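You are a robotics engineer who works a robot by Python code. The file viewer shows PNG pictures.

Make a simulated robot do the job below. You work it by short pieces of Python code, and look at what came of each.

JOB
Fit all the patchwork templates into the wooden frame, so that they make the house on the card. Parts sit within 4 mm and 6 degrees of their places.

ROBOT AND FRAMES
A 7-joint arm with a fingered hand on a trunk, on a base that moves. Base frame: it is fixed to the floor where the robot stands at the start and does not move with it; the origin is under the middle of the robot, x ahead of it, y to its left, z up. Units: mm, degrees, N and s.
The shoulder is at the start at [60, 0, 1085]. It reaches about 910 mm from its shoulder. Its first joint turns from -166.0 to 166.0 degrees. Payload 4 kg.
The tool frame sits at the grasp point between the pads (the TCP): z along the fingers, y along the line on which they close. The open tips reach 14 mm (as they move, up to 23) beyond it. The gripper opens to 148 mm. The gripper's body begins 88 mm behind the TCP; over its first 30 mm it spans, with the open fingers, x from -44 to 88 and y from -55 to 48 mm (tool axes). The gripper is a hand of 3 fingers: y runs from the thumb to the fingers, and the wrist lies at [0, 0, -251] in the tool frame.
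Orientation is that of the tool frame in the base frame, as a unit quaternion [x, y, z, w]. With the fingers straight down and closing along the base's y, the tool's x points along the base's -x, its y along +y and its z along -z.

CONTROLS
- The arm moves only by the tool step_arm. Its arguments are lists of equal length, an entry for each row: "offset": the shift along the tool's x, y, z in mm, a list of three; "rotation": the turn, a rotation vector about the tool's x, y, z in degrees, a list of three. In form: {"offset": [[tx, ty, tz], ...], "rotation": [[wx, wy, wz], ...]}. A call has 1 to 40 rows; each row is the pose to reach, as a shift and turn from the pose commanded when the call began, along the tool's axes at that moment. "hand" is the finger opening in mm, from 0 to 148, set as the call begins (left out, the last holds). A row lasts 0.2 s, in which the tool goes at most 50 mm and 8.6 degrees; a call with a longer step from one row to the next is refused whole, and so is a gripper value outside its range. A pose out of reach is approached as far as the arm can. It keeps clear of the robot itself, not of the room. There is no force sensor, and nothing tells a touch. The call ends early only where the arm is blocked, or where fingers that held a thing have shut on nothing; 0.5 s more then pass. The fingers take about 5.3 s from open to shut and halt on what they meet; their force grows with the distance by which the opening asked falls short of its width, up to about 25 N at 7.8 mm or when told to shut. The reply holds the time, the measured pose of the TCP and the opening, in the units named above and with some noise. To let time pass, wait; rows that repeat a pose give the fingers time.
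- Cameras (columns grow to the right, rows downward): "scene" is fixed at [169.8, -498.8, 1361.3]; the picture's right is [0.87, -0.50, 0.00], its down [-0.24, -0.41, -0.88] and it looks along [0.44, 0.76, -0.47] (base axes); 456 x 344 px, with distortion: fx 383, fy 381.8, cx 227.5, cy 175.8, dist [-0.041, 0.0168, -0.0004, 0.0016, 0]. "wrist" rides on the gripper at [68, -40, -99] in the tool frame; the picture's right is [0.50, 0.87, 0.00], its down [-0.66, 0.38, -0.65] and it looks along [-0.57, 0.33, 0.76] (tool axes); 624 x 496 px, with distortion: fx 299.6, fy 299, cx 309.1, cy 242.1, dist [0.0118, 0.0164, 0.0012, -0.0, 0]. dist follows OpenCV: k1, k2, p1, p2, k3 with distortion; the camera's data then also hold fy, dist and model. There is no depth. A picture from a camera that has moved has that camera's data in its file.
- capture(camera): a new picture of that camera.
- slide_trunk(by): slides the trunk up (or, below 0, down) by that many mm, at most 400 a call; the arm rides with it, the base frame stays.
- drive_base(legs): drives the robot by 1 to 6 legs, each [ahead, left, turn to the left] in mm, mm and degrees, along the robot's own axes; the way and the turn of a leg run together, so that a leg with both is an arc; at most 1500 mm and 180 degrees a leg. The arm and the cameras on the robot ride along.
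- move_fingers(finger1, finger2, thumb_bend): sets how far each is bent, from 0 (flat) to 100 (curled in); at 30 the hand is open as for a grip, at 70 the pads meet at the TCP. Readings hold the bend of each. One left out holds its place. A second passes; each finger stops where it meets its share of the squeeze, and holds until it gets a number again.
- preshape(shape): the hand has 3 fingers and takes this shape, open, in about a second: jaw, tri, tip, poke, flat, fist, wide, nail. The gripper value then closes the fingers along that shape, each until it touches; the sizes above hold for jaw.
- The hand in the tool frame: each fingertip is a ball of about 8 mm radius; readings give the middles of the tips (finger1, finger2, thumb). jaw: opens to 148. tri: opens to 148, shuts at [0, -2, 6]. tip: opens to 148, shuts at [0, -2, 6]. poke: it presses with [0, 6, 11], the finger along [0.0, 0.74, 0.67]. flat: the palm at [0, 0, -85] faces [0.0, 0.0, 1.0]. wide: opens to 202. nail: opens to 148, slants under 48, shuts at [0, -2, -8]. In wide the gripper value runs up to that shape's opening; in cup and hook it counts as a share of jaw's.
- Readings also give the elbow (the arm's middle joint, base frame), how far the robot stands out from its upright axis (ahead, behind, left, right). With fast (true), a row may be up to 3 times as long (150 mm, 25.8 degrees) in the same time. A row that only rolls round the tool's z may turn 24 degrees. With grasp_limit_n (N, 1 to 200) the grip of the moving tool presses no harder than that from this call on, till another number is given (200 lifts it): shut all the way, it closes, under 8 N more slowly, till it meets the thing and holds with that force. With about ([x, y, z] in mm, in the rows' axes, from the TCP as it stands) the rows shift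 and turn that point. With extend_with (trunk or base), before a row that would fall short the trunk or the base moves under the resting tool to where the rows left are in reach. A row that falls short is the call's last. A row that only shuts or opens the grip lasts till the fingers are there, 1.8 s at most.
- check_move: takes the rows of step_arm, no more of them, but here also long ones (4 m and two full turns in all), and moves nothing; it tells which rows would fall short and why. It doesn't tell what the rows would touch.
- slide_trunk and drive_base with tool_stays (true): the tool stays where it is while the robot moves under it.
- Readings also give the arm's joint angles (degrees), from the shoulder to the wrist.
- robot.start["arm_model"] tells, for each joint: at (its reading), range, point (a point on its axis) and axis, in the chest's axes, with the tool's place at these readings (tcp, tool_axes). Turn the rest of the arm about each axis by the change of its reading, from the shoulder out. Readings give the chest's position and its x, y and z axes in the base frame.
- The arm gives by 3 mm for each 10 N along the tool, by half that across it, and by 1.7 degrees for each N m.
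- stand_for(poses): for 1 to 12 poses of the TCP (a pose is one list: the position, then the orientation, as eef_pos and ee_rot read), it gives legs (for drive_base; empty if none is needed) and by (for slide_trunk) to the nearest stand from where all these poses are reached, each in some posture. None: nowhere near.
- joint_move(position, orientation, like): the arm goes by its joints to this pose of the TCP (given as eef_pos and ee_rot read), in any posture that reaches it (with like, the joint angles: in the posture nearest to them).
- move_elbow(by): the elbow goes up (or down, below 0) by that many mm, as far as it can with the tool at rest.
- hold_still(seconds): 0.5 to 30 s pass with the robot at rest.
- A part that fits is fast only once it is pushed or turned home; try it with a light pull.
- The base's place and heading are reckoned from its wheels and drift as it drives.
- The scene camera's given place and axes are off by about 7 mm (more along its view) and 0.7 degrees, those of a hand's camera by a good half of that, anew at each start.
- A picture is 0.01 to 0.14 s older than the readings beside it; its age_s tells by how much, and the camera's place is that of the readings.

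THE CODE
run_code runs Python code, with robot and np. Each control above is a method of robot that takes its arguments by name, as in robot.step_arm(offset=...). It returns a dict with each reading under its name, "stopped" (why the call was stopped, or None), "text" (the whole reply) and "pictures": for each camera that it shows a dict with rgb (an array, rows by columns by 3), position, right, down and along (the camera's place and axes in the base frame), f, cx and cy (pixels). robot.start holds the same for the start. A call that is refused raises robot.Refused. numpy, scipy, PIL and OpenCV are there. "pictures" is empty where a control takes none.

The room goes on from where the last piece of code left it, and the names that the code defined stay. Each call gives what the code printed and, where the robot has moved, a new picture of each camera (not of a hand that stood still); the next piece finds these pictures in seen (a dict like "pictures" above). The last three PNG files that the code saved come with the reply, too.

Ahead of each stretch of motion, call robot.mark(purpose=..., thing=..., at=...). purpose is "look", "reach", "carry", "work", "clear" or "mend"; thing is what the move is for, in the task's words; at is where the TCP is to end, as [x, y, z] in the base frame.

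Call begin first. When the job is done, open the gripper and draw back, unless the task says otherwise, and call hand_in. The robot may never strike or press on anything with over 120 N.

Request:
begin()

```text
The code runs in /workdir/runs/start0.
time_s: 0.0
eef_pos: [396.1, 8.9, 1073.5]
ee_rot: [-0.001, 1.0, 0.0, 0.0]
width: 148.0
shape: jaw
bend: [30.0, 30.0, 30.0]
fingertips: [[70.7, 41.0, 6.1], [-71.5, 40.9, 6.0], [0.6, -81.5, 5.7]]
joint angles: [-7.6, -1.9, -6.0, 115.8, -0.2, 66.0, -88.2]
elbow: [84.5, 1.2, 1423.0]
trunk travel left (down, up): [-520.0, 70.0]
robot x, y, heading: [-0.9, -1.7, 0.3]
stands out: [479.0, 285.0, 341.0, 261.0]
chest position: [-0.6, 0.9, 1084.5]
chest axes: [[1.0, 0.0, 0.0], [0.0, 1.0, -0.0001], [0.0, 0.0001, 1.0]]
at 0 s; pictures: scene, wrist
```

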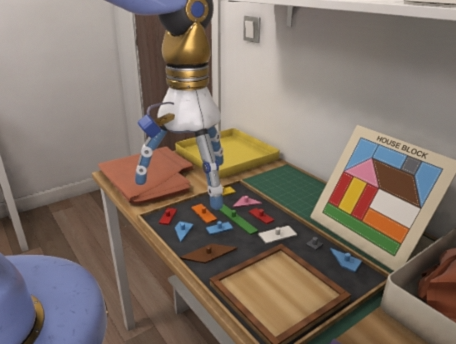

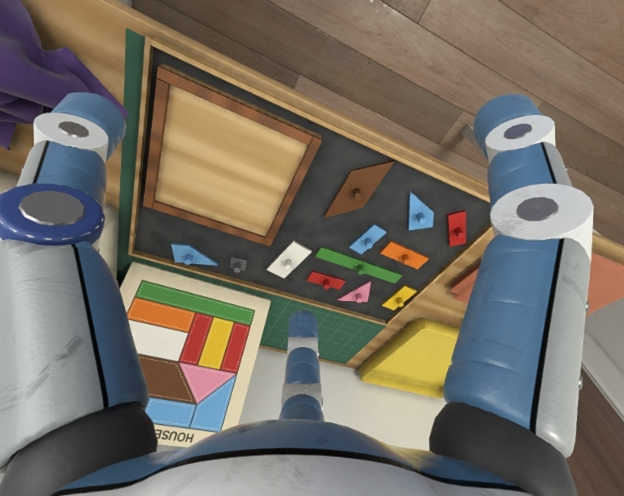

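```python
import cv2, json
from PIL import Image
print(robot.start.keys())
for k,v in robot.start.items():
    if k!='pictures': print(k,v)
for c,p in robot.start['pictures'].items():
    print(c,{k:(v if k!='rgb' else v.shape) for k,v in p.items()})
    Image.fromarray(p['rgb']).resize((p['rgb'].shape[1]*3,p['rgb'].shape[0]*3),Image.BICUBIC).save(c+'0.png')
import os; print(os.listdir('.'))
```

```text
dict_keys(['stopped', 'text', 'time_s', 'eef_pos', 'ee_rot', 'width', 'shape', 'bend', 'fingertips', 'joint angles', 'elbow', 'trunk travel left (down, up)', 'robot x, y, heading', 'stands out', 'chest position', 'chest axes', 'pictures', 'arm_model'])
stopped None
text time_s: 0.0
eef_pos: [396.1, 8.9, 1073.5]
ee_rot: [-0.001, 1.0, 0.0, 0.0]
width: 148.0
shape: jaw
bend: [30.0, 30.0, 30.0]
fingertips: [[70.7, 41.0, 6.1], [-71.5, 40.9, 6.0], [0.6, -81.5, 5.7]]
joint angles: [-7.6, -1.9, -6.0, 115.8, -0.2, 66.0, -88.2]
elbow: [84.5, 1.2, 1423.0]
trunk travel left (down, up): [-520.0, 70.0]
robot x, y, heading: [-0.9, -1.7, 0.3]
stands out: [479.0, 285.0, 341.0, 261.0]
chest position: [-0.6, 0.9, 1084.5]
chest axes: [[1.0, 0.0, 0.0], [0.0, 1.0, -0.0001], [0.0, 0.0001, 1.0]]
time_s 0.0
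eef_pos [396.1, 8.9, 1073.5]
ee_rot [-0.001, 1.0, 0.0, 0.0]
width 148.0
shape jaw
bend [30.0, 30.0, 30.0]
fingertips [[70.7, 41.0, 6.1], [-71.5, 40.9, 6.0], [0.6, -81.5, 5.7]]
joint angles [-7.6, -1.9, -6.0, 115.8, -0.2, 66.0, -88.2]
elbow [84.5, 1.2, 1423.0]
trunk travel left (down, up) [-520.0, 70.0]
robot x, y, heading [-0.9, -1.7, 0.3]
stands out [479.0, 285.0, 341.0, 261.0]
chest position [-0.6, 0.9, 1084.5]
chest axes [[1.0, 0.0, 0.0], [0.0, 1.0, -0.0001], [0.0, 0.0001, 1.0]]
arm_model {'at': [-7.65, -1.86, -5.95, 115.82, -0.21, 66.03, -88.21], 'range': [[-164.0, 164.0], [-84.0, 118.0], [-147.0, 147.0], [2.0, 147.0], [-164.0, 164.0], [-115.0, 115.0], [-172.0, 172.0]], 'point': [[60.0, -0.1, -161.7], [60.0, -0.1, 0.2], [56.7, -0.5, 101.1], [85.6, -0.5, 337.8], [195.0, 2.8, 329.1], [395.8, 9.0, 239.8], [395.8, 9.0, 169.8]], 'axis': [[0.0, 0.0001, -1.0], [-0.1331, 0.9911, 0.0001], [-0.0322, -0.0044, 0.9995], [-0.0296, 0.9996, 0.0034], [0.9133, 0.0284, -0.4062], [-0.0311, 0.9995, 0.0], [0.0001, 0.0, -1.0]], 'slides': [False, False, False, False, False, False, False], 'tcp': [395.9, 9.1, -10.9], 'tool_axes': [[-1.0, 0.0001, -0.0001], [0.0001, 1.0, 0.0], [0.0001, 0.0, -1.0]]}
scene {'position': array([ 169.8, -498.8, 1361.3]), 'right': array([ 0.866 , -0.5001,  0.    ]), 'down': array([-0.2354, -0.4076, -0.8823]), 'along': array([ 0.4412,  0.764 , -0.4707]), 'f': 383.0, 'cx': 227.5, 'cy': 175.8, 'fy': 381.8, 'dist': array([-0.041 ,  0.0168, -0.0004,  0.0016,  0.    ]), 'model': 'radial', 'age_s': 0.023, 'rgb': (344, 456, 3)}
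wrist {'position': array([ 326.6,  -30.1, 1172.6]), 'right': array([-4.989e-01,  8.667e-01,  1.000e-04]), 'down': array([0.6564, 0.3778, 0.653 ]), 'along': array([ 0.5659,  0.3259, -0.7574]), 'f': 299.6, 'cx': 309.1, 'cy': 242.1, 'fy': 299.0, 'dist': array([ 0.0118,  0.0164,  0.0012, -0.    ,  0.    ]), 'model': 'radial', 'age_s': 0.028, 'rgb': (496, 624, 3)}
['now.json', '.link', '.new', '.mark', 'wrist0.png', '.shown', 'scene0.png', 'printed.txt', 'pics']
at 0 s; pictures: scene0.png, wrist0.png
```

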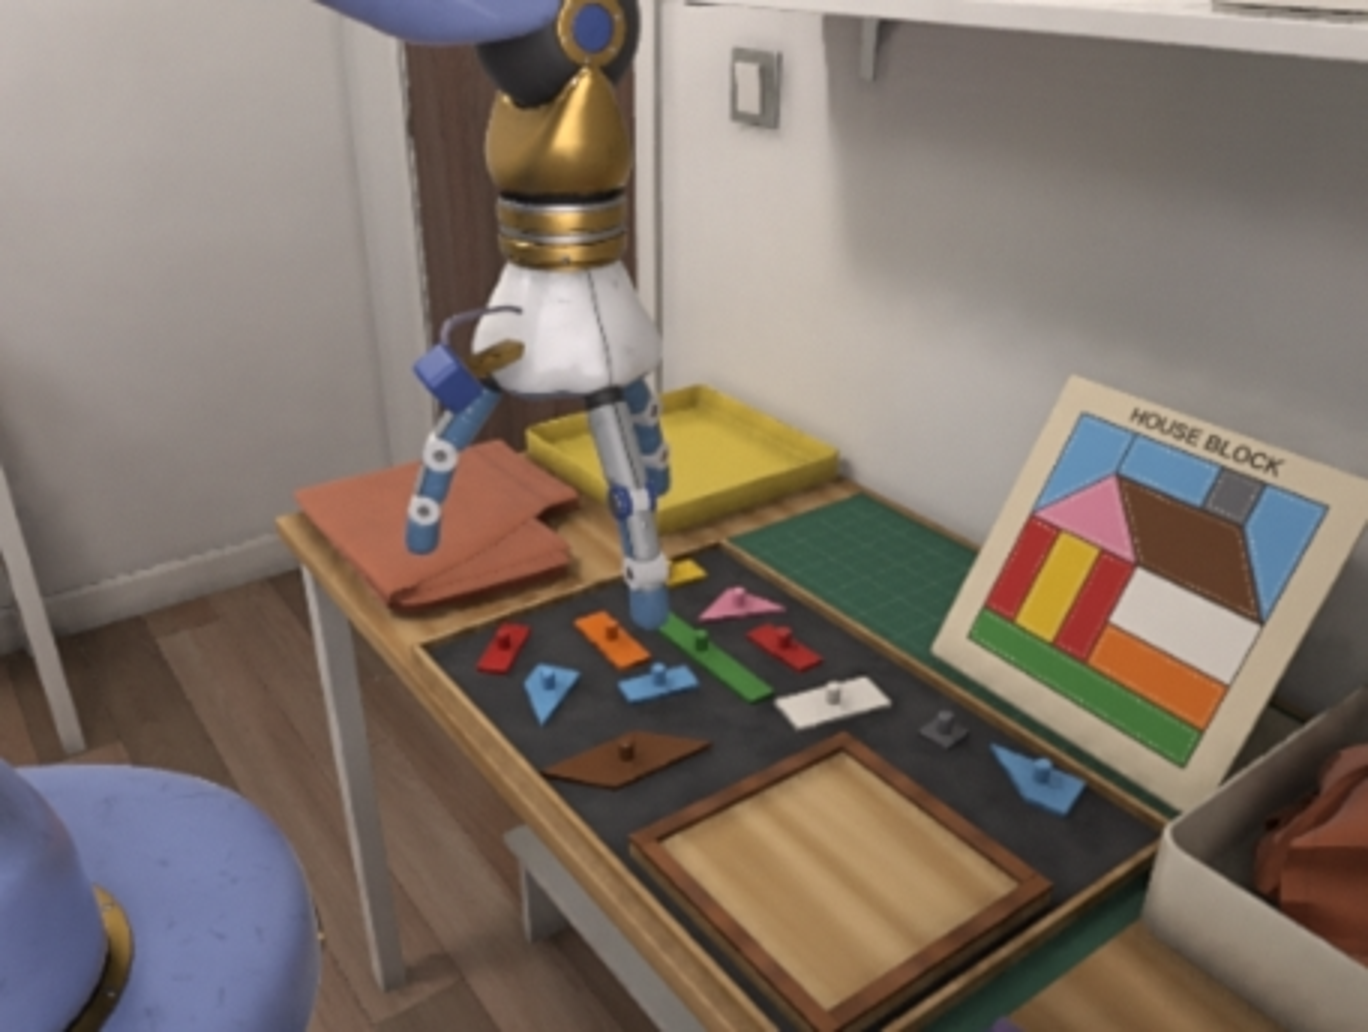

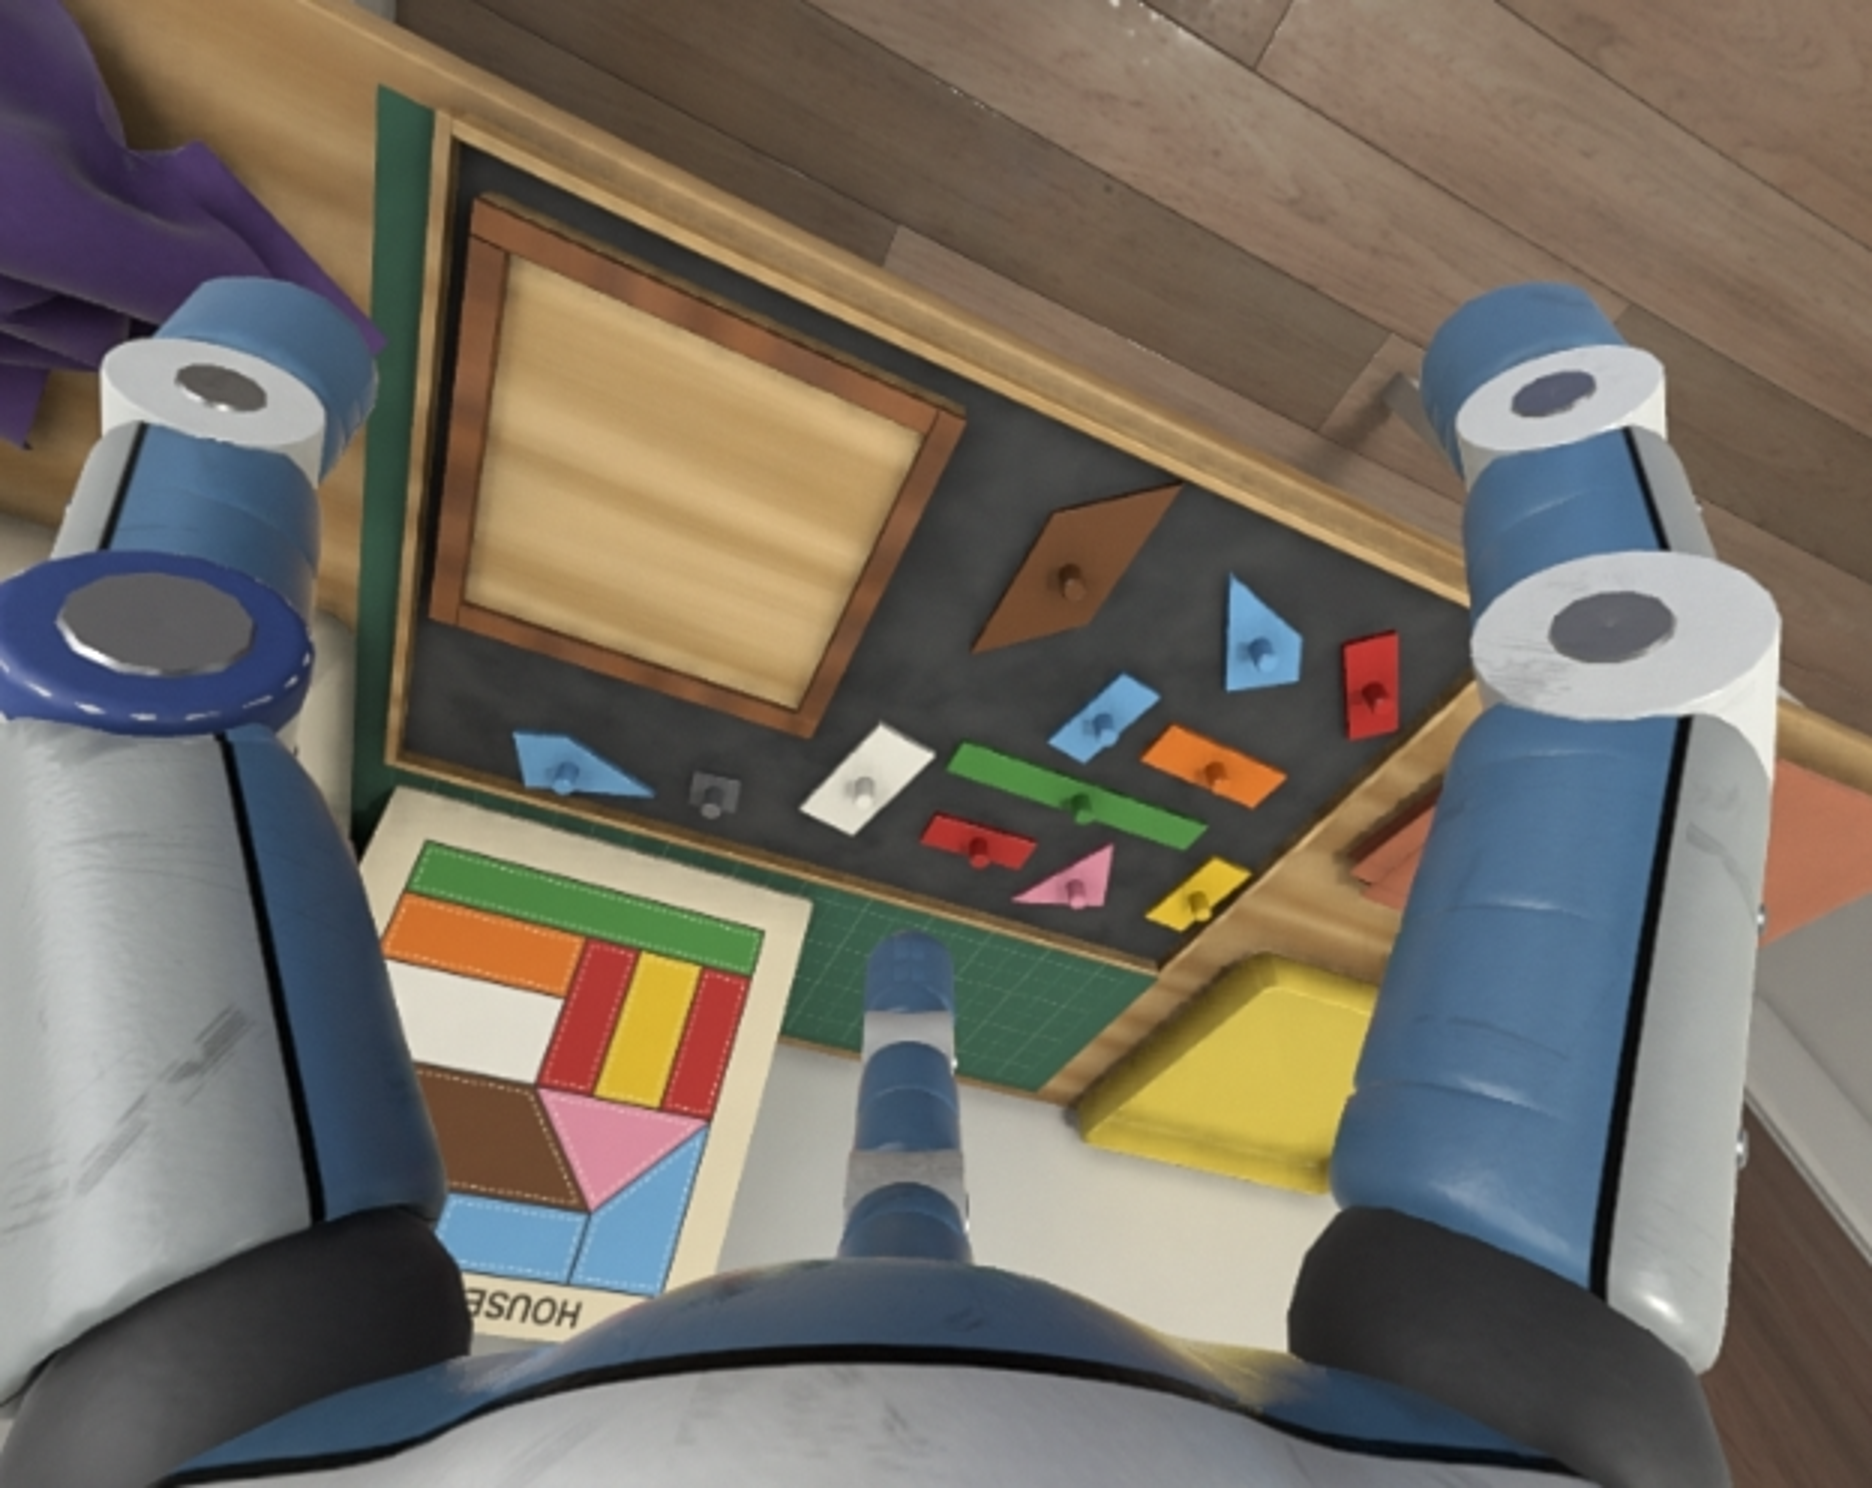

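```python
from scipy.spatial.transform import Rotation as Rot
from scipy.optimize import least_squares
def cam_of(p):
    R=np.array([p['right'],p['down'],p['along']],float)  # base->cam
    U,_,Vt=np.linalg.svd(R); R=U@Vt
    K=np.array([[p['f'],0,p['cx']],[0,p['fy'],p['cy']],[0,0,1.]])
    return dict(R=R,t=np.array(p['position'],float),K=K,d=np.array(p['dist'],float))
def proj(c,P):
    P=np.atleast_2d(np.array(P,float))
    X=(P-c['t'])@c['R'].T
    x=X[:,0]/X[:,2];y=X[:,1]/X[:,2]
    k1,k2,p1,p2,k3=c['d']; r2=x*x+y*y
    f=1+k1*r2+k2*r2*r2+k3*r2**3
    xd=x*f+2*p1*x*y+p2*(r2+2*x*x); yd=y*f+p1*(r2+2*y*y)+2*p2*x*y
    return np.stack([c['K'][0,0]*xd+c['K'][0,2],c['K'][1,1]*yd+c['K'][1,2]],1)
def rays(c,uv):
    uv=np.atleast_2d(np.array(uv,float))
    n=cv2.undistortPoints(uv.reshape(-1,1,2),c['K'],c['d']).reshape(-1,2)
    d=np.c_[n,np.ones(len(n))]@c['R']
    return d/np.linalg.norm(d,axis=1)[:,None]
def onz(c,uv,z):
    d=rays(c,uv); s=(z-c['t'][2])/d[:,2]
    return c['t']+d*s[:,None]
def tri(obs):
    A=np.zeros((3,3));b=np.zeros(3)
    for c,uv in obs:
        d=rays(c,uv)[0];M=np.eye(3)-np.outer(d,d);A+=M;b+=M@c['t']
    P=np.linalg.solve(A,b)
    return P,[np.round(proj(c,P)[0]-np.array(uv),1) for c,uv in obs]
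def avgcap(cam,n=8):
    ims=[];ps=[];rs=[]
    for i in range(n):
        r=robot.capture(camera=cam); p=r['pictures'][cam]; ims.append(p['rgb'].astype(float)); ps.append(p); rs.append(r)
    p=dict(ps[-1])
    for k in ['position','right','down','along']: p[k]=np.mean([q[k] for q in ps],0)
    c=cam_of(p); c['im']=np.mean(ims,0); c['cam']=cam
    c['raw']=ims; c['rs']=[{k:v for k,v in r.items() if k!='pictures'} for r in rs]; c['ps']=[{k:v for k,v in r.items() if k!='rgb'} for r in ps]
    return c
S0=avgcap('scene',10); W0=avgcap('wrist',10)
for r,p in zip(W0['rs'],W0['ps']): print(r.get('time_s'),r.get('eef_pos'),r.get('ee_rot'),p['position'],p['along'])
print(np.std(S0['raw'],0).mean(),np.std(W0['raw'],0).mean())
def crop(c,x0,y0,x1,y1,s,name):
    im=np.clip(c['im'][y0:y1,x0:x1],0,255).astype(np.uint8)
    Image.fromarray(im).resize(((x1-x0)*s,(y1-y0)*s),Image.BICUBIC).save(name)
crop(S0,130,170,400,344,6,'a.png'); crop(W0,120,30,500,340,4,'b.png'); crop(S0,300,115,456,280,8,'c.png')
f=lambda x,y:((x+.5)/3-.5,(y+.5)/3-.5)
prs=[((630,837),(966,418)),((845,733),(811,738)),((1052,884),(429,619)),((542,773),(1182,485)),((712,743),(972,653)),((542,724),(1232,572)),((991,745),(655,795)),((698,618),(1112,844)),((785,608),(1012,902))]
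for a,b in prs: print(tri([(S0,f(*a)),(W0,f(*b))]))
```

```text
None None None [ 326.6  -30.1 1172.6] [ 0.5659  0.3259 -0.7574]
None None None [ 326.6  -30.1 1172.6] [ 0.5659  0.3259 -0.7574]
None None None [ 326.6  -30.1 1172.6] [ 0.5659  0.3259 -0.7574]
None None None [ 326.6  -30.1 1172.6] [ 0.5659  0.3259 -0.7574]
None None None [ 326.6  -30.1 1172.6] [ 0.5659  0.3259 -0.7574]
None None None [ 326.6  -30.1 1172.6] [ 0.5659  0.3259 -0.7574]
None None None [ 326.6  -30.1 1172.6] [ 0.5659  0.3259 -0.7574]
None None None [ 326.6  -30.1 1172.6] [ 0.5659  0.3259 -0.7574]
None None None [ 326.6  -30.1 1172.6] [ 0.5659  0.3259 -0.7574]
None None None [ 326.6  -30.1 1172.6] [ 0.5659  0.3259 -0.7574]
0.7202977875459489 5.7270643568754025
(array([453.72004734,  65.1912643 , 770.83787594]), [array([ 1.3, -0.6]), array([ 1.5, -1.9])])
(array([662.56915649,  85.04613024, 772.57648128]), [array([ 1. , -1.2]), array([ 0.8, -2. ])])
(array([ 683.02098514, -123.927223  ,  775.51524112]), [array([ 1.2, -1.6]), array([ 1. , -2.5])])
(array([434.34303903, 180.29917212, 754.34321092]), [array([ 1.4, -0.4]), array([ 1.9, -1.7])])
(array([569.55613927, 140.40160112, 760.51570999]), [array([ 1.2, -1. ]), array([ 1.2, -2. ])])
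(array([457.907363  , 232.79619824, 759.51497098]), [array([ 1.3, -0.4]), array([ 1.8, -1.5])])
(array([764.79768016,  21.96165716, 762.81977774]), [array([ 0.8, -1.3]), array([ 0.6, -1.9])])
(array([647.26944937, 295.12373902, 773.58390958]), [array([ 0.9, -1.1]), array([ 0.7, -1.9])])
(array([730.95744741, 271.54606192, 772.40048611]), [array([ 0.8, -1.3]), array([ 0.5, -2.2])])
at 0 s; pictures: a.png, b.png, c.png
```

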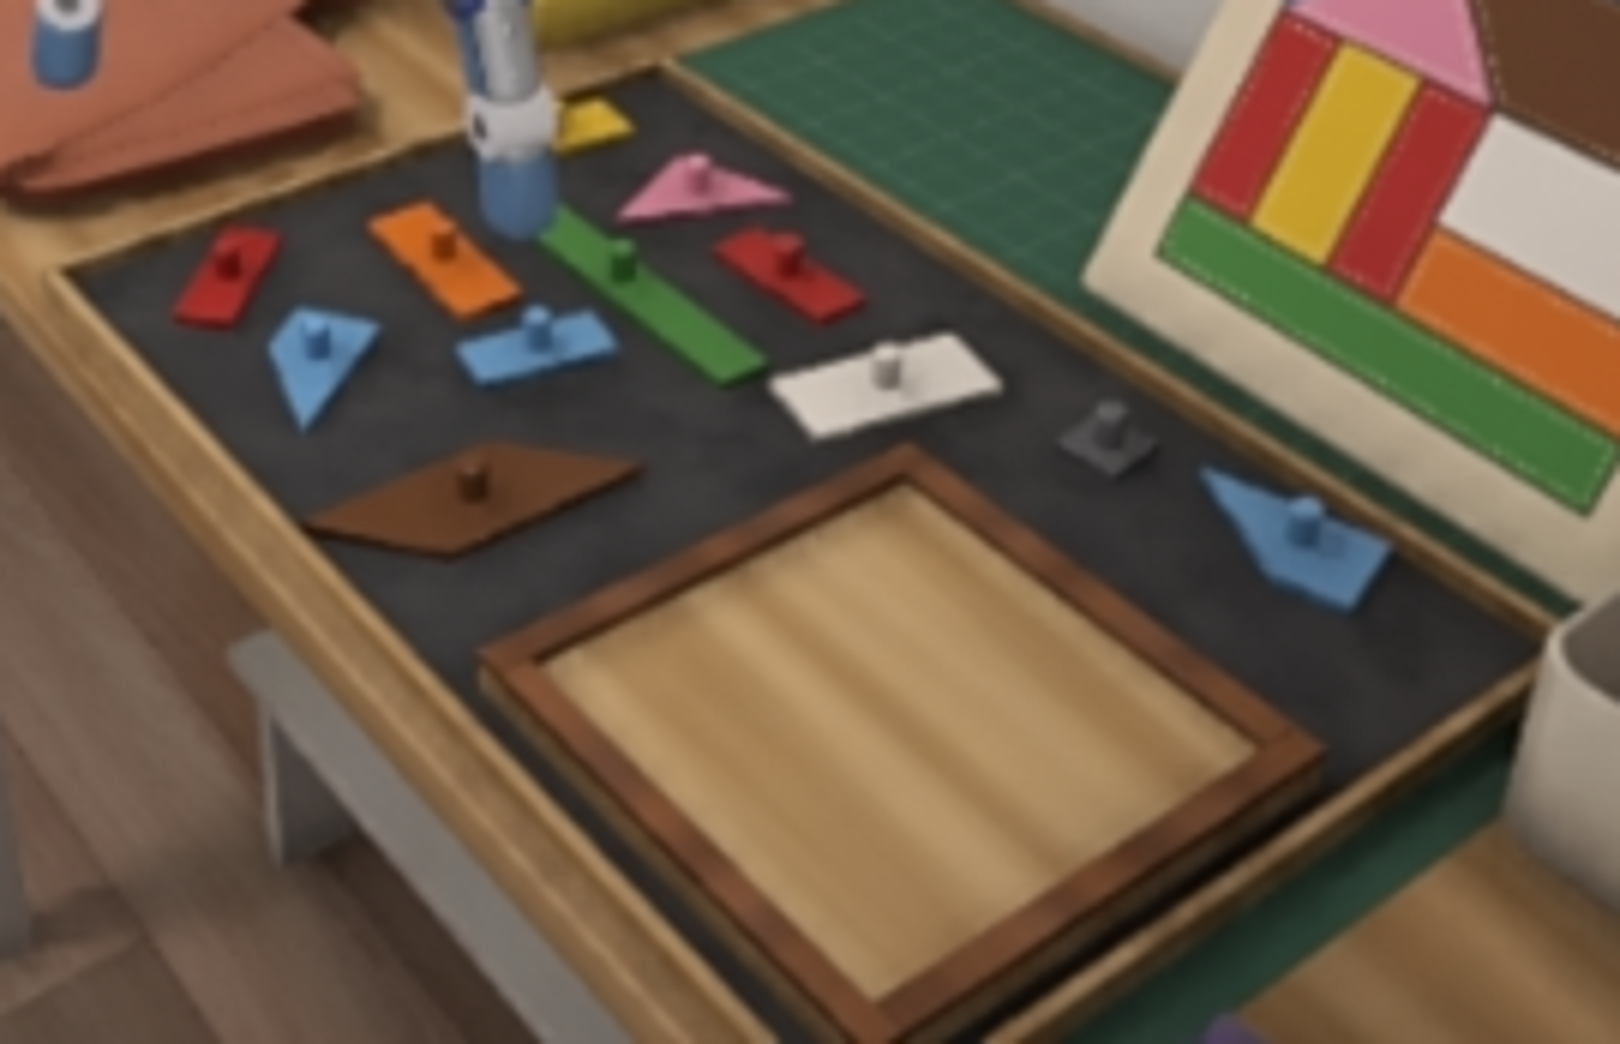

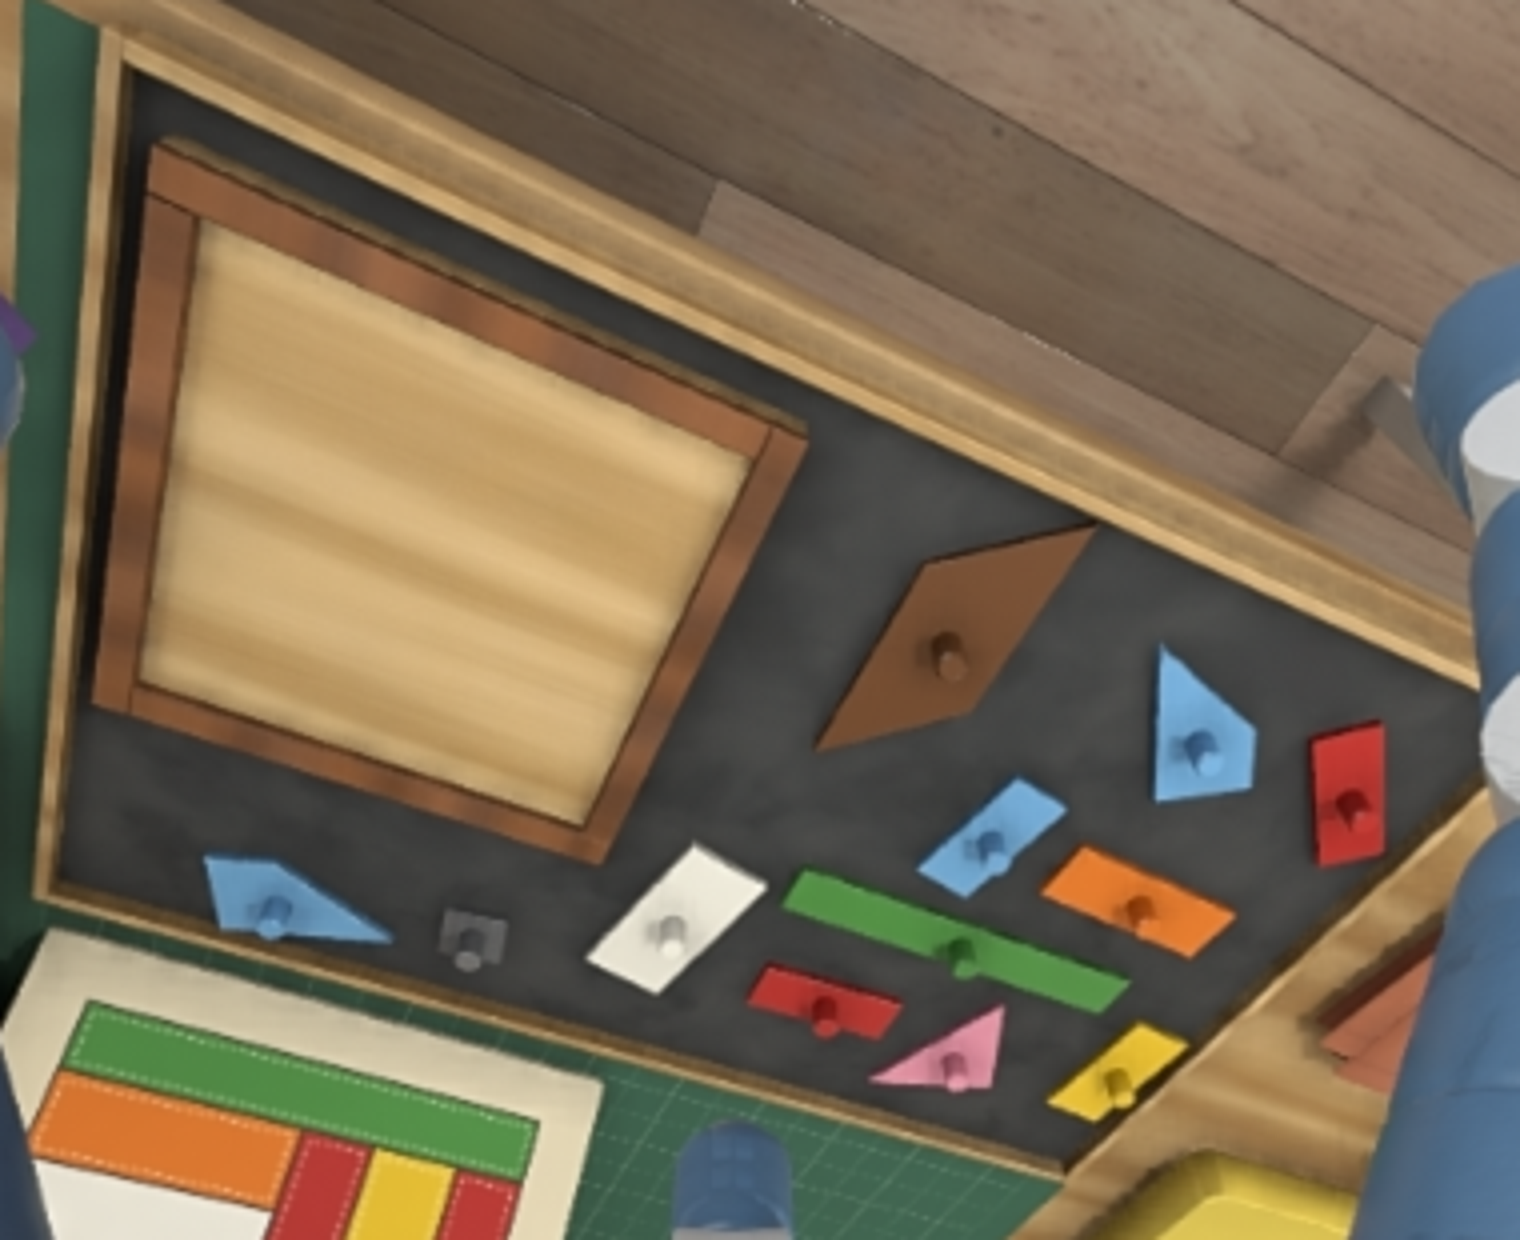

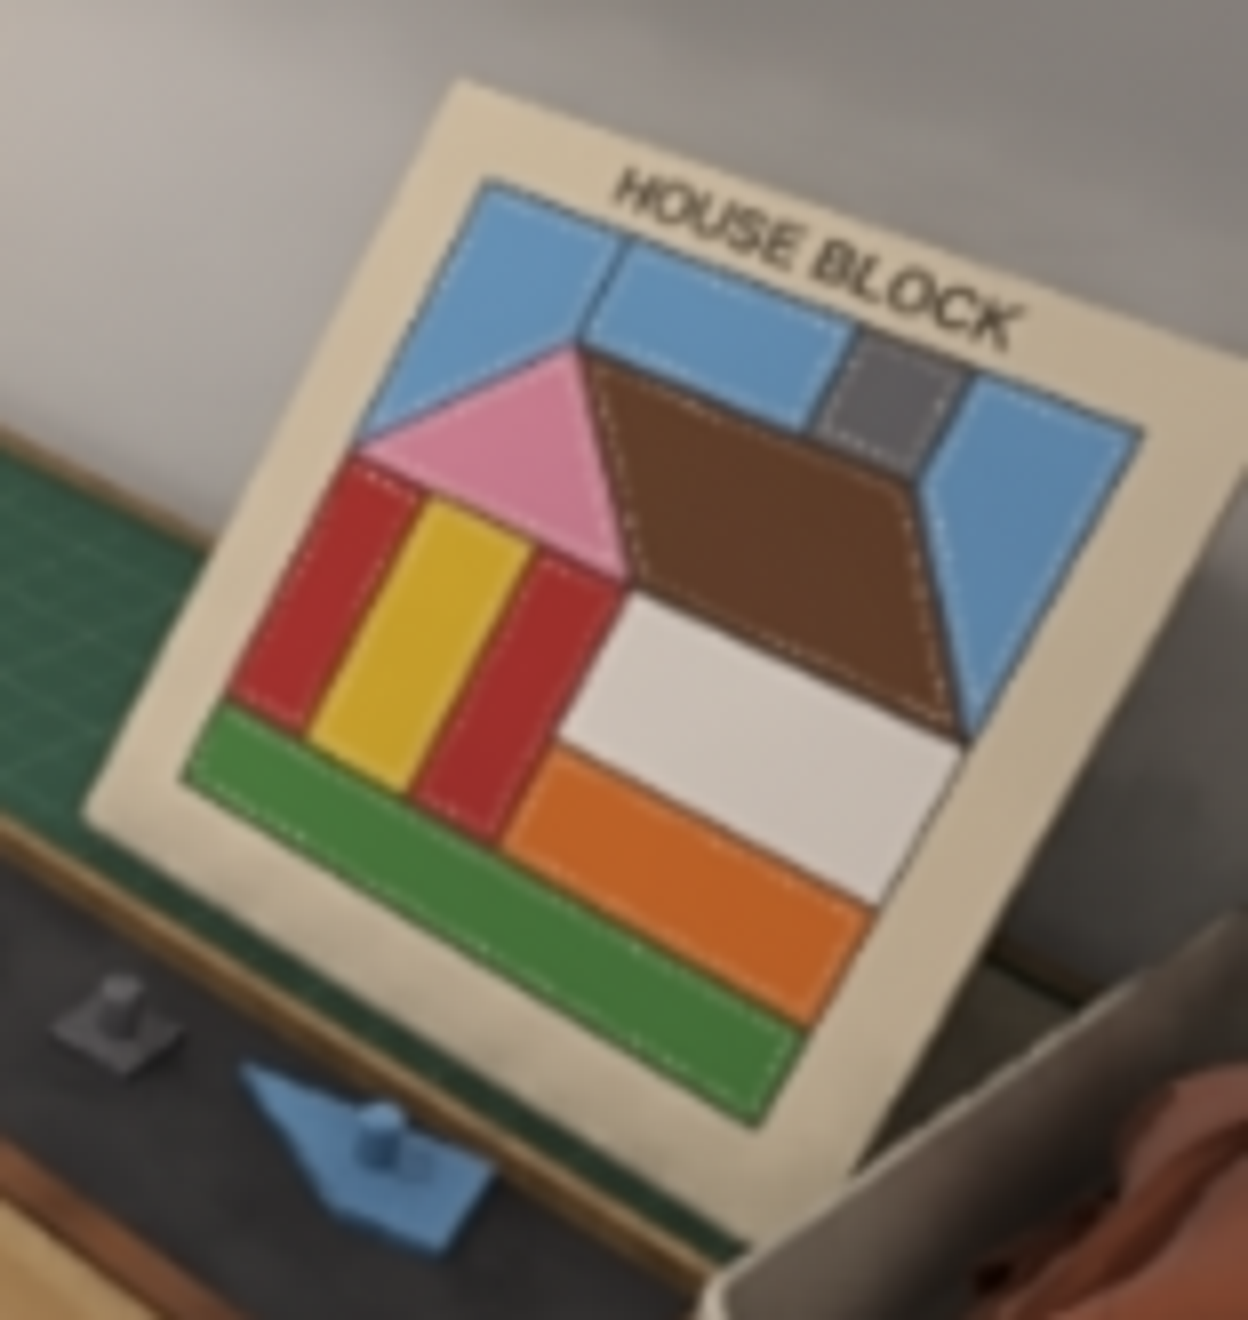

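```python
def und(c,uv):
    return cv2.undistortPoints(np.array(uv,float).reshape(-1,1,2),c['K'],c['d']).reshape(-1,2)
g=lambda pts,x0,y0,s:(np.array(pts,float)+.5)/s-.5+[x0,y0]
cc=g([(180,778),(757,1130),(1145,431),(487,178)],300,115,8)
H=cv2.getPerspectiveTransform(np.float32([[0,0],[1,0],[1,1],[0,1]]),np.float32(und(S0,cc)))
N=1200
u,v=np.meshgrid((np.arange(N)-100)/1000,1-(np.arange(N)-100)/1000)
n=np.c_[u.ravel(),v.ravel(),np.ones(N*N)]@H.T
P=(n/n[:,2:])@S0['R']+S0['t']
uv=proj(S0,P).reshape(N,N,2).astype(np.float32)
card=cv2.remap(S0['im'].astype(np.float32),uv[...,0],uv[...,1],cv2.INTER_CUBIC)
Image.fromarray(np.clip(card,0,255).astype(np.uint8)).save('a.png')
def ortho(c,z,x0,x1,y0,y1,s,name=None,grid=0):
    # picture up = +x, right = -y ; pixel (col,row) -> y=y1-col/s, x=x1-row/s
    w=int((y1-y0)*s);h=int((x1-x0)*s)
    cc_,rr=np.meshgrid(np.arange(w),np.arange(h))
    P=np.c_[x1-rr.ravel()/s,y1-cc_.ravel()/s,np.full(w*h,z)]
    uv=proj(c,P); uv[((P-c['t'])@c['R'][2])<10]=-100
    uv=uv.reshape(h,w,2).astype(np.float32)
    im=np.clip(cv2.remap(c['im'].astype(np.float32),uv[...,0],uv[...,1],cv2.INTER_CUBIC),0,255).astype(np.uint8)
    if name: Image.fromarray(im).save(name)
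    return im
ortho(W0,762,400,820,-180,440,2.5,'b.png'); ortho(S0,762,400,820,-180,440,2.5,'c.png')
```

```text
at 0 s; pictures: a.png, b.png, c.png
```

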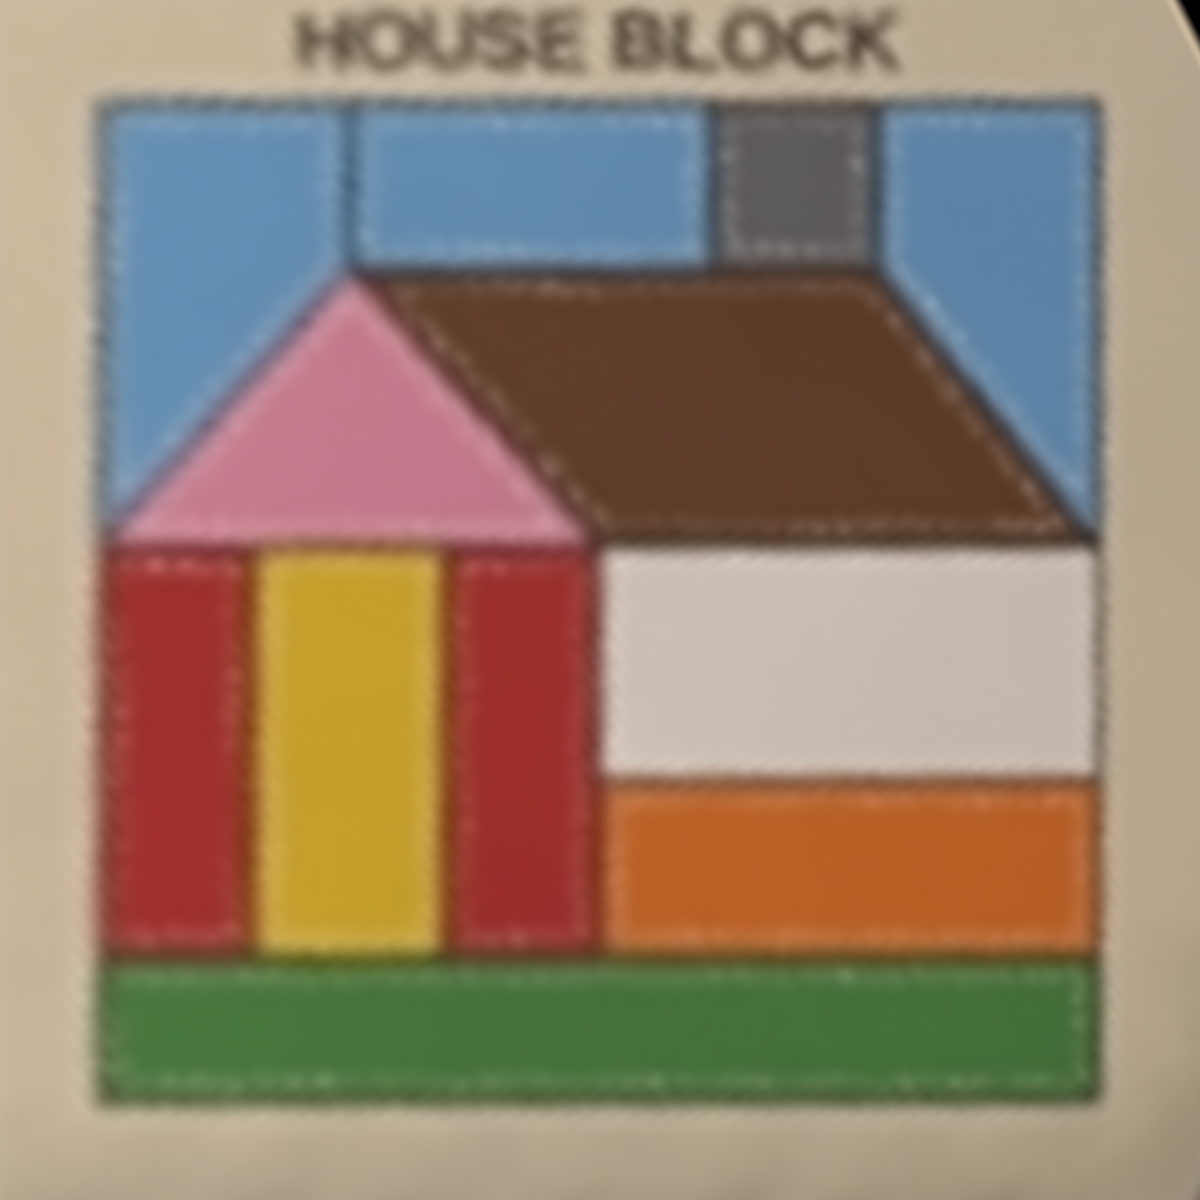

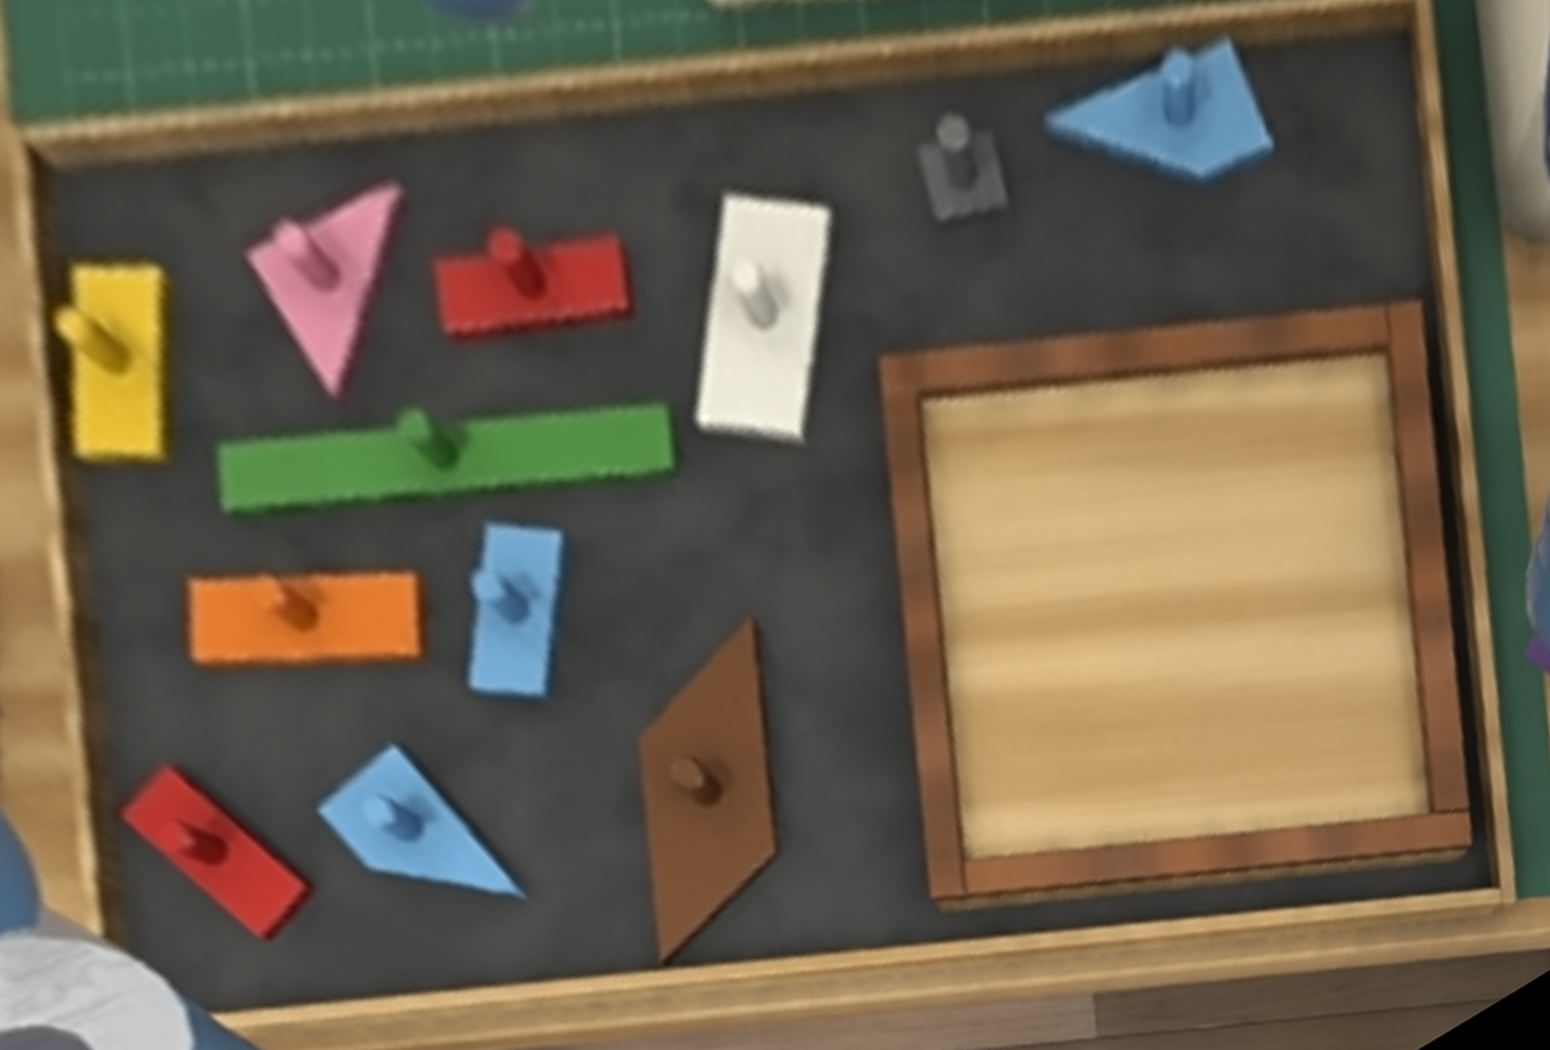

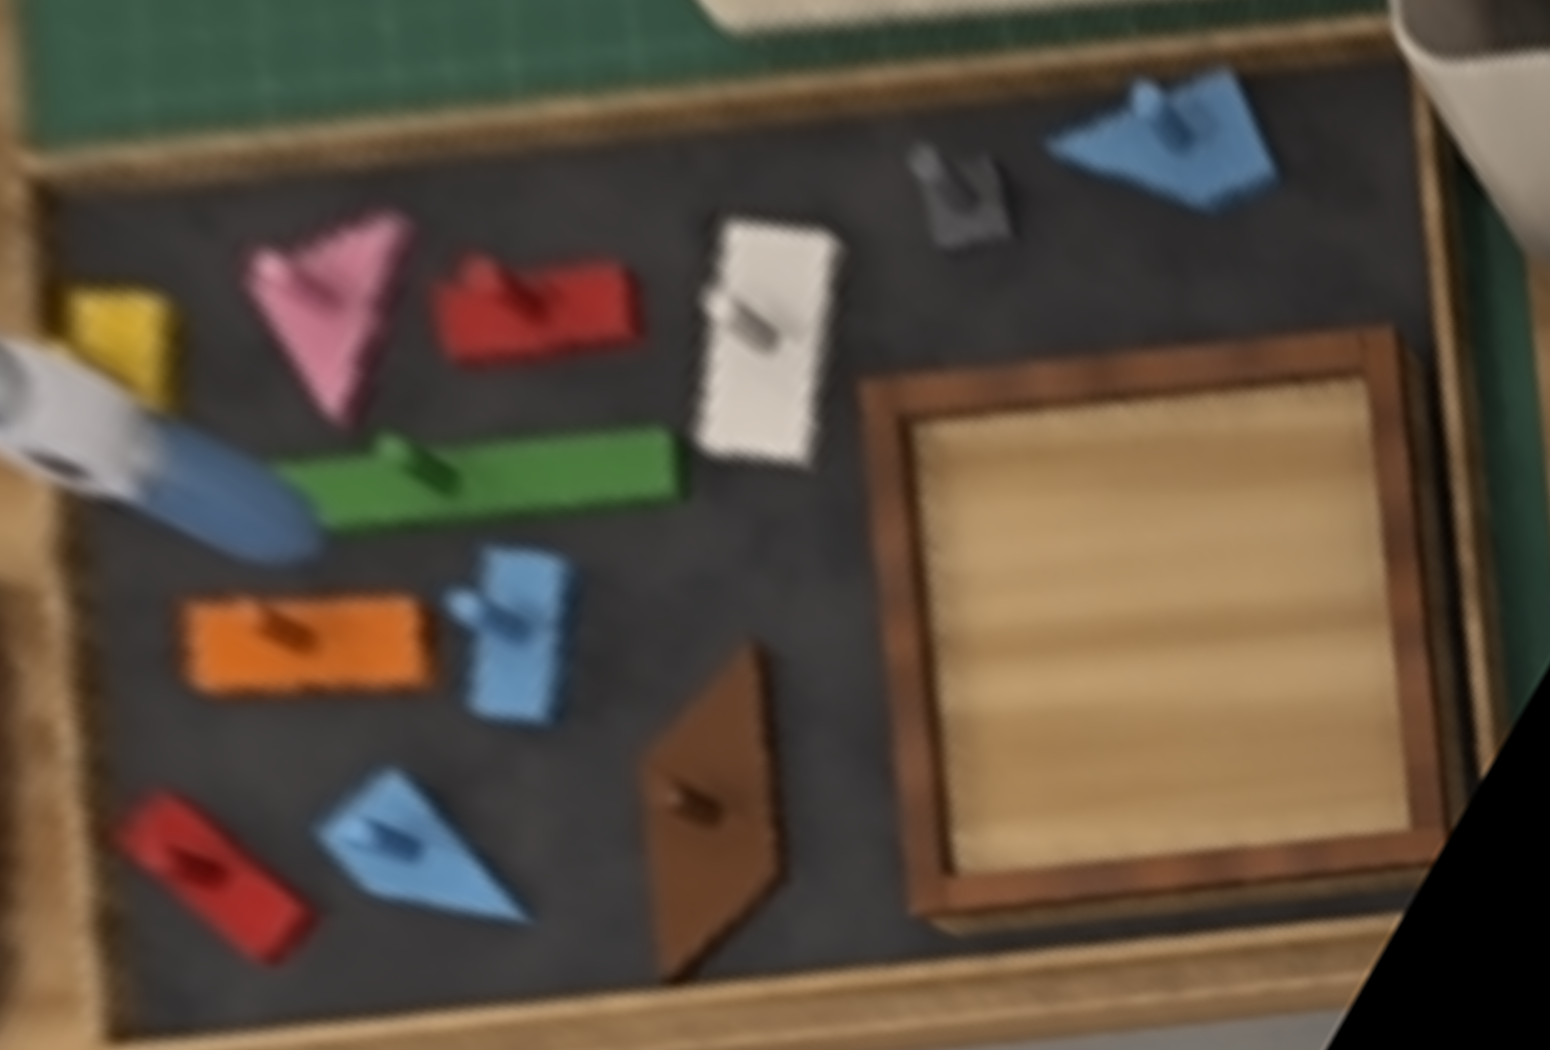

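```python
pts=[(778,-33),(676,393),(712,310),(748,55),(660,-95),(500,-110),(490,50),(503,157),(480,353)]
print(robot.stand_for(poses=[[x,y,782,0,1,0,0] for x,y in pts]+[[778,-33,850,0,1,0,0]]))
for z in (200,300,400,500,600,700): print(z,onz(S0,[(107,310),(100,280),(75,260),(30,255),(170,279)],z).round(0)[:,:2].tolist())
# shelf edge, wall
for uv in [(228,1),(455,18),(290,25)]:
    d=rays(S0,uv)[0]; print([ (S0['t']+d*(x-S0['t'][0])/d[0]).round(0).tolist() for x in (700,800,950)])
print(onz(S0,[(283,160),(93,174)],752), onz(S0,[(130,328)],0))
print(open('now.json').read()[:1500])
```

```text
{'stopped': None, 'text': 'legs: [[300.0, 0.0, 0.0]]\nby: -300.0', 'legs': [[300.0, 0.0, 0.0]], 'by': -300.0, 'pictures': {}}
200 [[292.0, 654.0], [309.0, 835.0], [240.0, 1023.0], [61.0, 1164.0], [573.0, 693.0]]
300 [[281.0, 555.0], [297.0, 721.0], [234.0, 892.0], [71.0, 1021.0], [538.0, 590.0]]
400 [[271.0, 456.0], [285.0, 606.0], [228.0, 761.0], [80.0, 878.0], [503.0, 488.0]]
500 [[260.0, 356.0], [273.0, 491.0], [222.0, 630.0], [89.0, 735.0], [469.0, 385.0]]
600 [[250.0, 257.0], [261.0, 376.0], [216.0, 499.0], [99.0, 591.0], [434.0, 282.0]]
700 [[239.0, 158.0], [249.0, 261.0], [210.0, 368.0], [108.0, 448.0], [399.0, 180.0]]
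[[700.0, 417.0, 1300.0], [800.0, 590.0, 1288.0], [950.0, 849.0, 1271.0]]
[[700.0, -182.0, 1311.0], [800.0, -122.0, 1301.0], [950.0, -33.0, 1287.0]]
[[700.0, 163.0, 1267.0], [800.0, 287.0, 1249.0], [950.0, 474.0, 1223.0]]
[[978.77323888 495.35168645 752.        ]
 [347.68384337 732.34366501 752.        ]] [[373.41238775 702.19644372   0.        ]]
{"scene": "pics/001_scene", "wrist": "pics/001_wrist"}
at 0 s; pictures: scene, wrist
```

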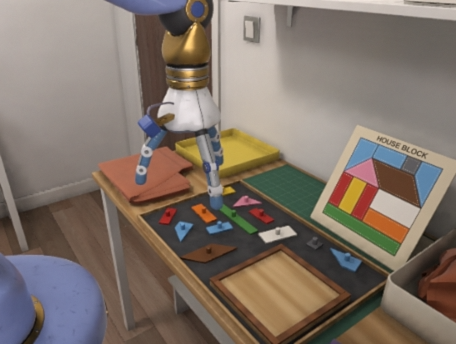

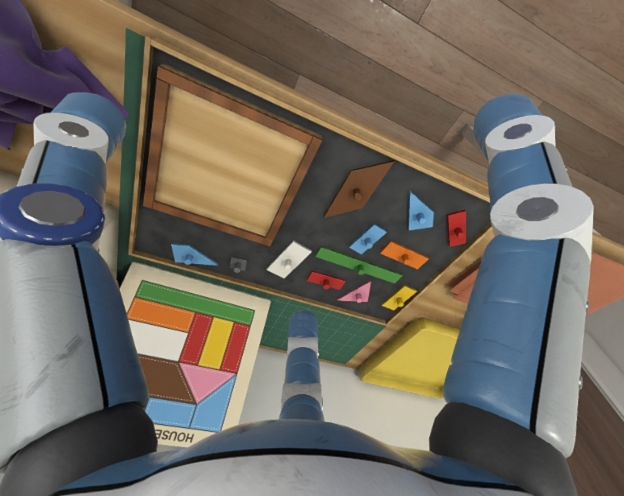

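```python
R0=Rot.from_quat([0,1,0,0]); p0=np.array([396.0,9.0,1073.8])
for z in (780,850):
  for r_ in (300,340,560,580,600,620,640,660):
    tgt=np.array([60+r_,0,z]); off=R0.inv().apply(tgt-p0)
    print(z,r_,robot.check_move(offset=[off.tolist()],rotation=[[0,0,0]])['text'].replace('\n',' | '))
```

```text
780 300 every row is in reach | fingertips at the last pose, as now bent (base frame): [[289.0, 41.0, 774.0], [431.0, 41.0, 774.0], [360.0, -82.0, 774.0]]
780 340 every row is in reach | fingertips at the last pose, as now bent (base frame): [[329.0, 41.0, 774.0], [471.0, 41.0, 774.0], [400.0, -82.0, 774.0]]
780 560 every row is in reach | fingertips at the last pose, as now bent (base frame): [[549.0, 41.0, 774.0], [691.0, 41.0, 774.0], [620.0, -82.0, 774.0]]
780 580 every row is in reach | fingertips at the last pose, as now bent (base frame): [[569.0, 41.0, 774.0], [711.0, 41.0, 774.0], [640.0, -82.0, 774.0]]
780 600 every row is in reach | fingertips at the last pose, as now bent (base frame): [[589.0, 41.0, 774.0], [731.0, 41.0, 774.0], [660.0, -82.0, 774.0]]
780 620 every row is in reach | fingertips at the last pose, as now bent (base frame): [[609.0, 41.0, 774.0], [751.0, 41.0, 774.0], [680.0, -82.0, 774.0]]
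780 640 every row is in reach | fingertips at the last pose, as now bent (base frame): [[629.0, 41.0, 774.0], [771.0, 41.0, 774.0], [700.0, -82.0, 774.0]]
780 660 every row is in reach | fingertips at the last pose, as now bent (base frame): [[649.0, 41.0, 774.0], [791.0, 41.0, 774.0], [720.0, -82.0, 774.0]]
850 300 every row is in reach | fingertips at the last pose, as now bent (base frame): [[289.0, 41.0, 844.0], [431.0, 41.0, 844.0], [360.0, -82.0, 844.0]]
850 340 every row is in reach | fingertips at the last pose, as now bent (base frame): [[329.0, 41.0, 844.0], [471.0, 41.0, 844.0], [400.0, -82.0, 844.0]]
850 560 every row is in reach | fingertips at the last pose, as now bent (base frame): [[549.0, 41.0, 844.0], [691.0, 41.0, 844.0], [620.0, -82.0, 844.0]]
850 580 every row is in reach | fingertips at the last pose, as now bent (base frame): [[569.0, 41.0, 844.0], [711.0, 41.0, 844.0], [640.0, -82.0, 844.0]]
850 600 every row is in reach | fingertips at the last pose, as now bent (base frame): [[589.0, 41.0, 844.0], [731.0, 41.0, 844.0], [660.0, -82.0, 844.0]]
850 620 every row is in reach | fingertips at the last pose, as now bent (base frame): [[609.0, 41.0, 844.0], [751.0, 41.0, 844.0], [680.0, -82.0, 844.0]]
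850 640 every row is in reach | fingertips at the last pose, as now bent (base frame): [[629.0, 41.0, 844.0], [771.0, 41.0, 844.0], [700.0, -82.0, 844.0]]
850 660 every row is in reach | fingertips at the last pose, as now bent (base frame): [[649.0, 41.0, 844.0], [791.0, 41.0, 844.0], [720.0, -82.0, 844.0]]
at 0 s; pictures: scene, wrist
```

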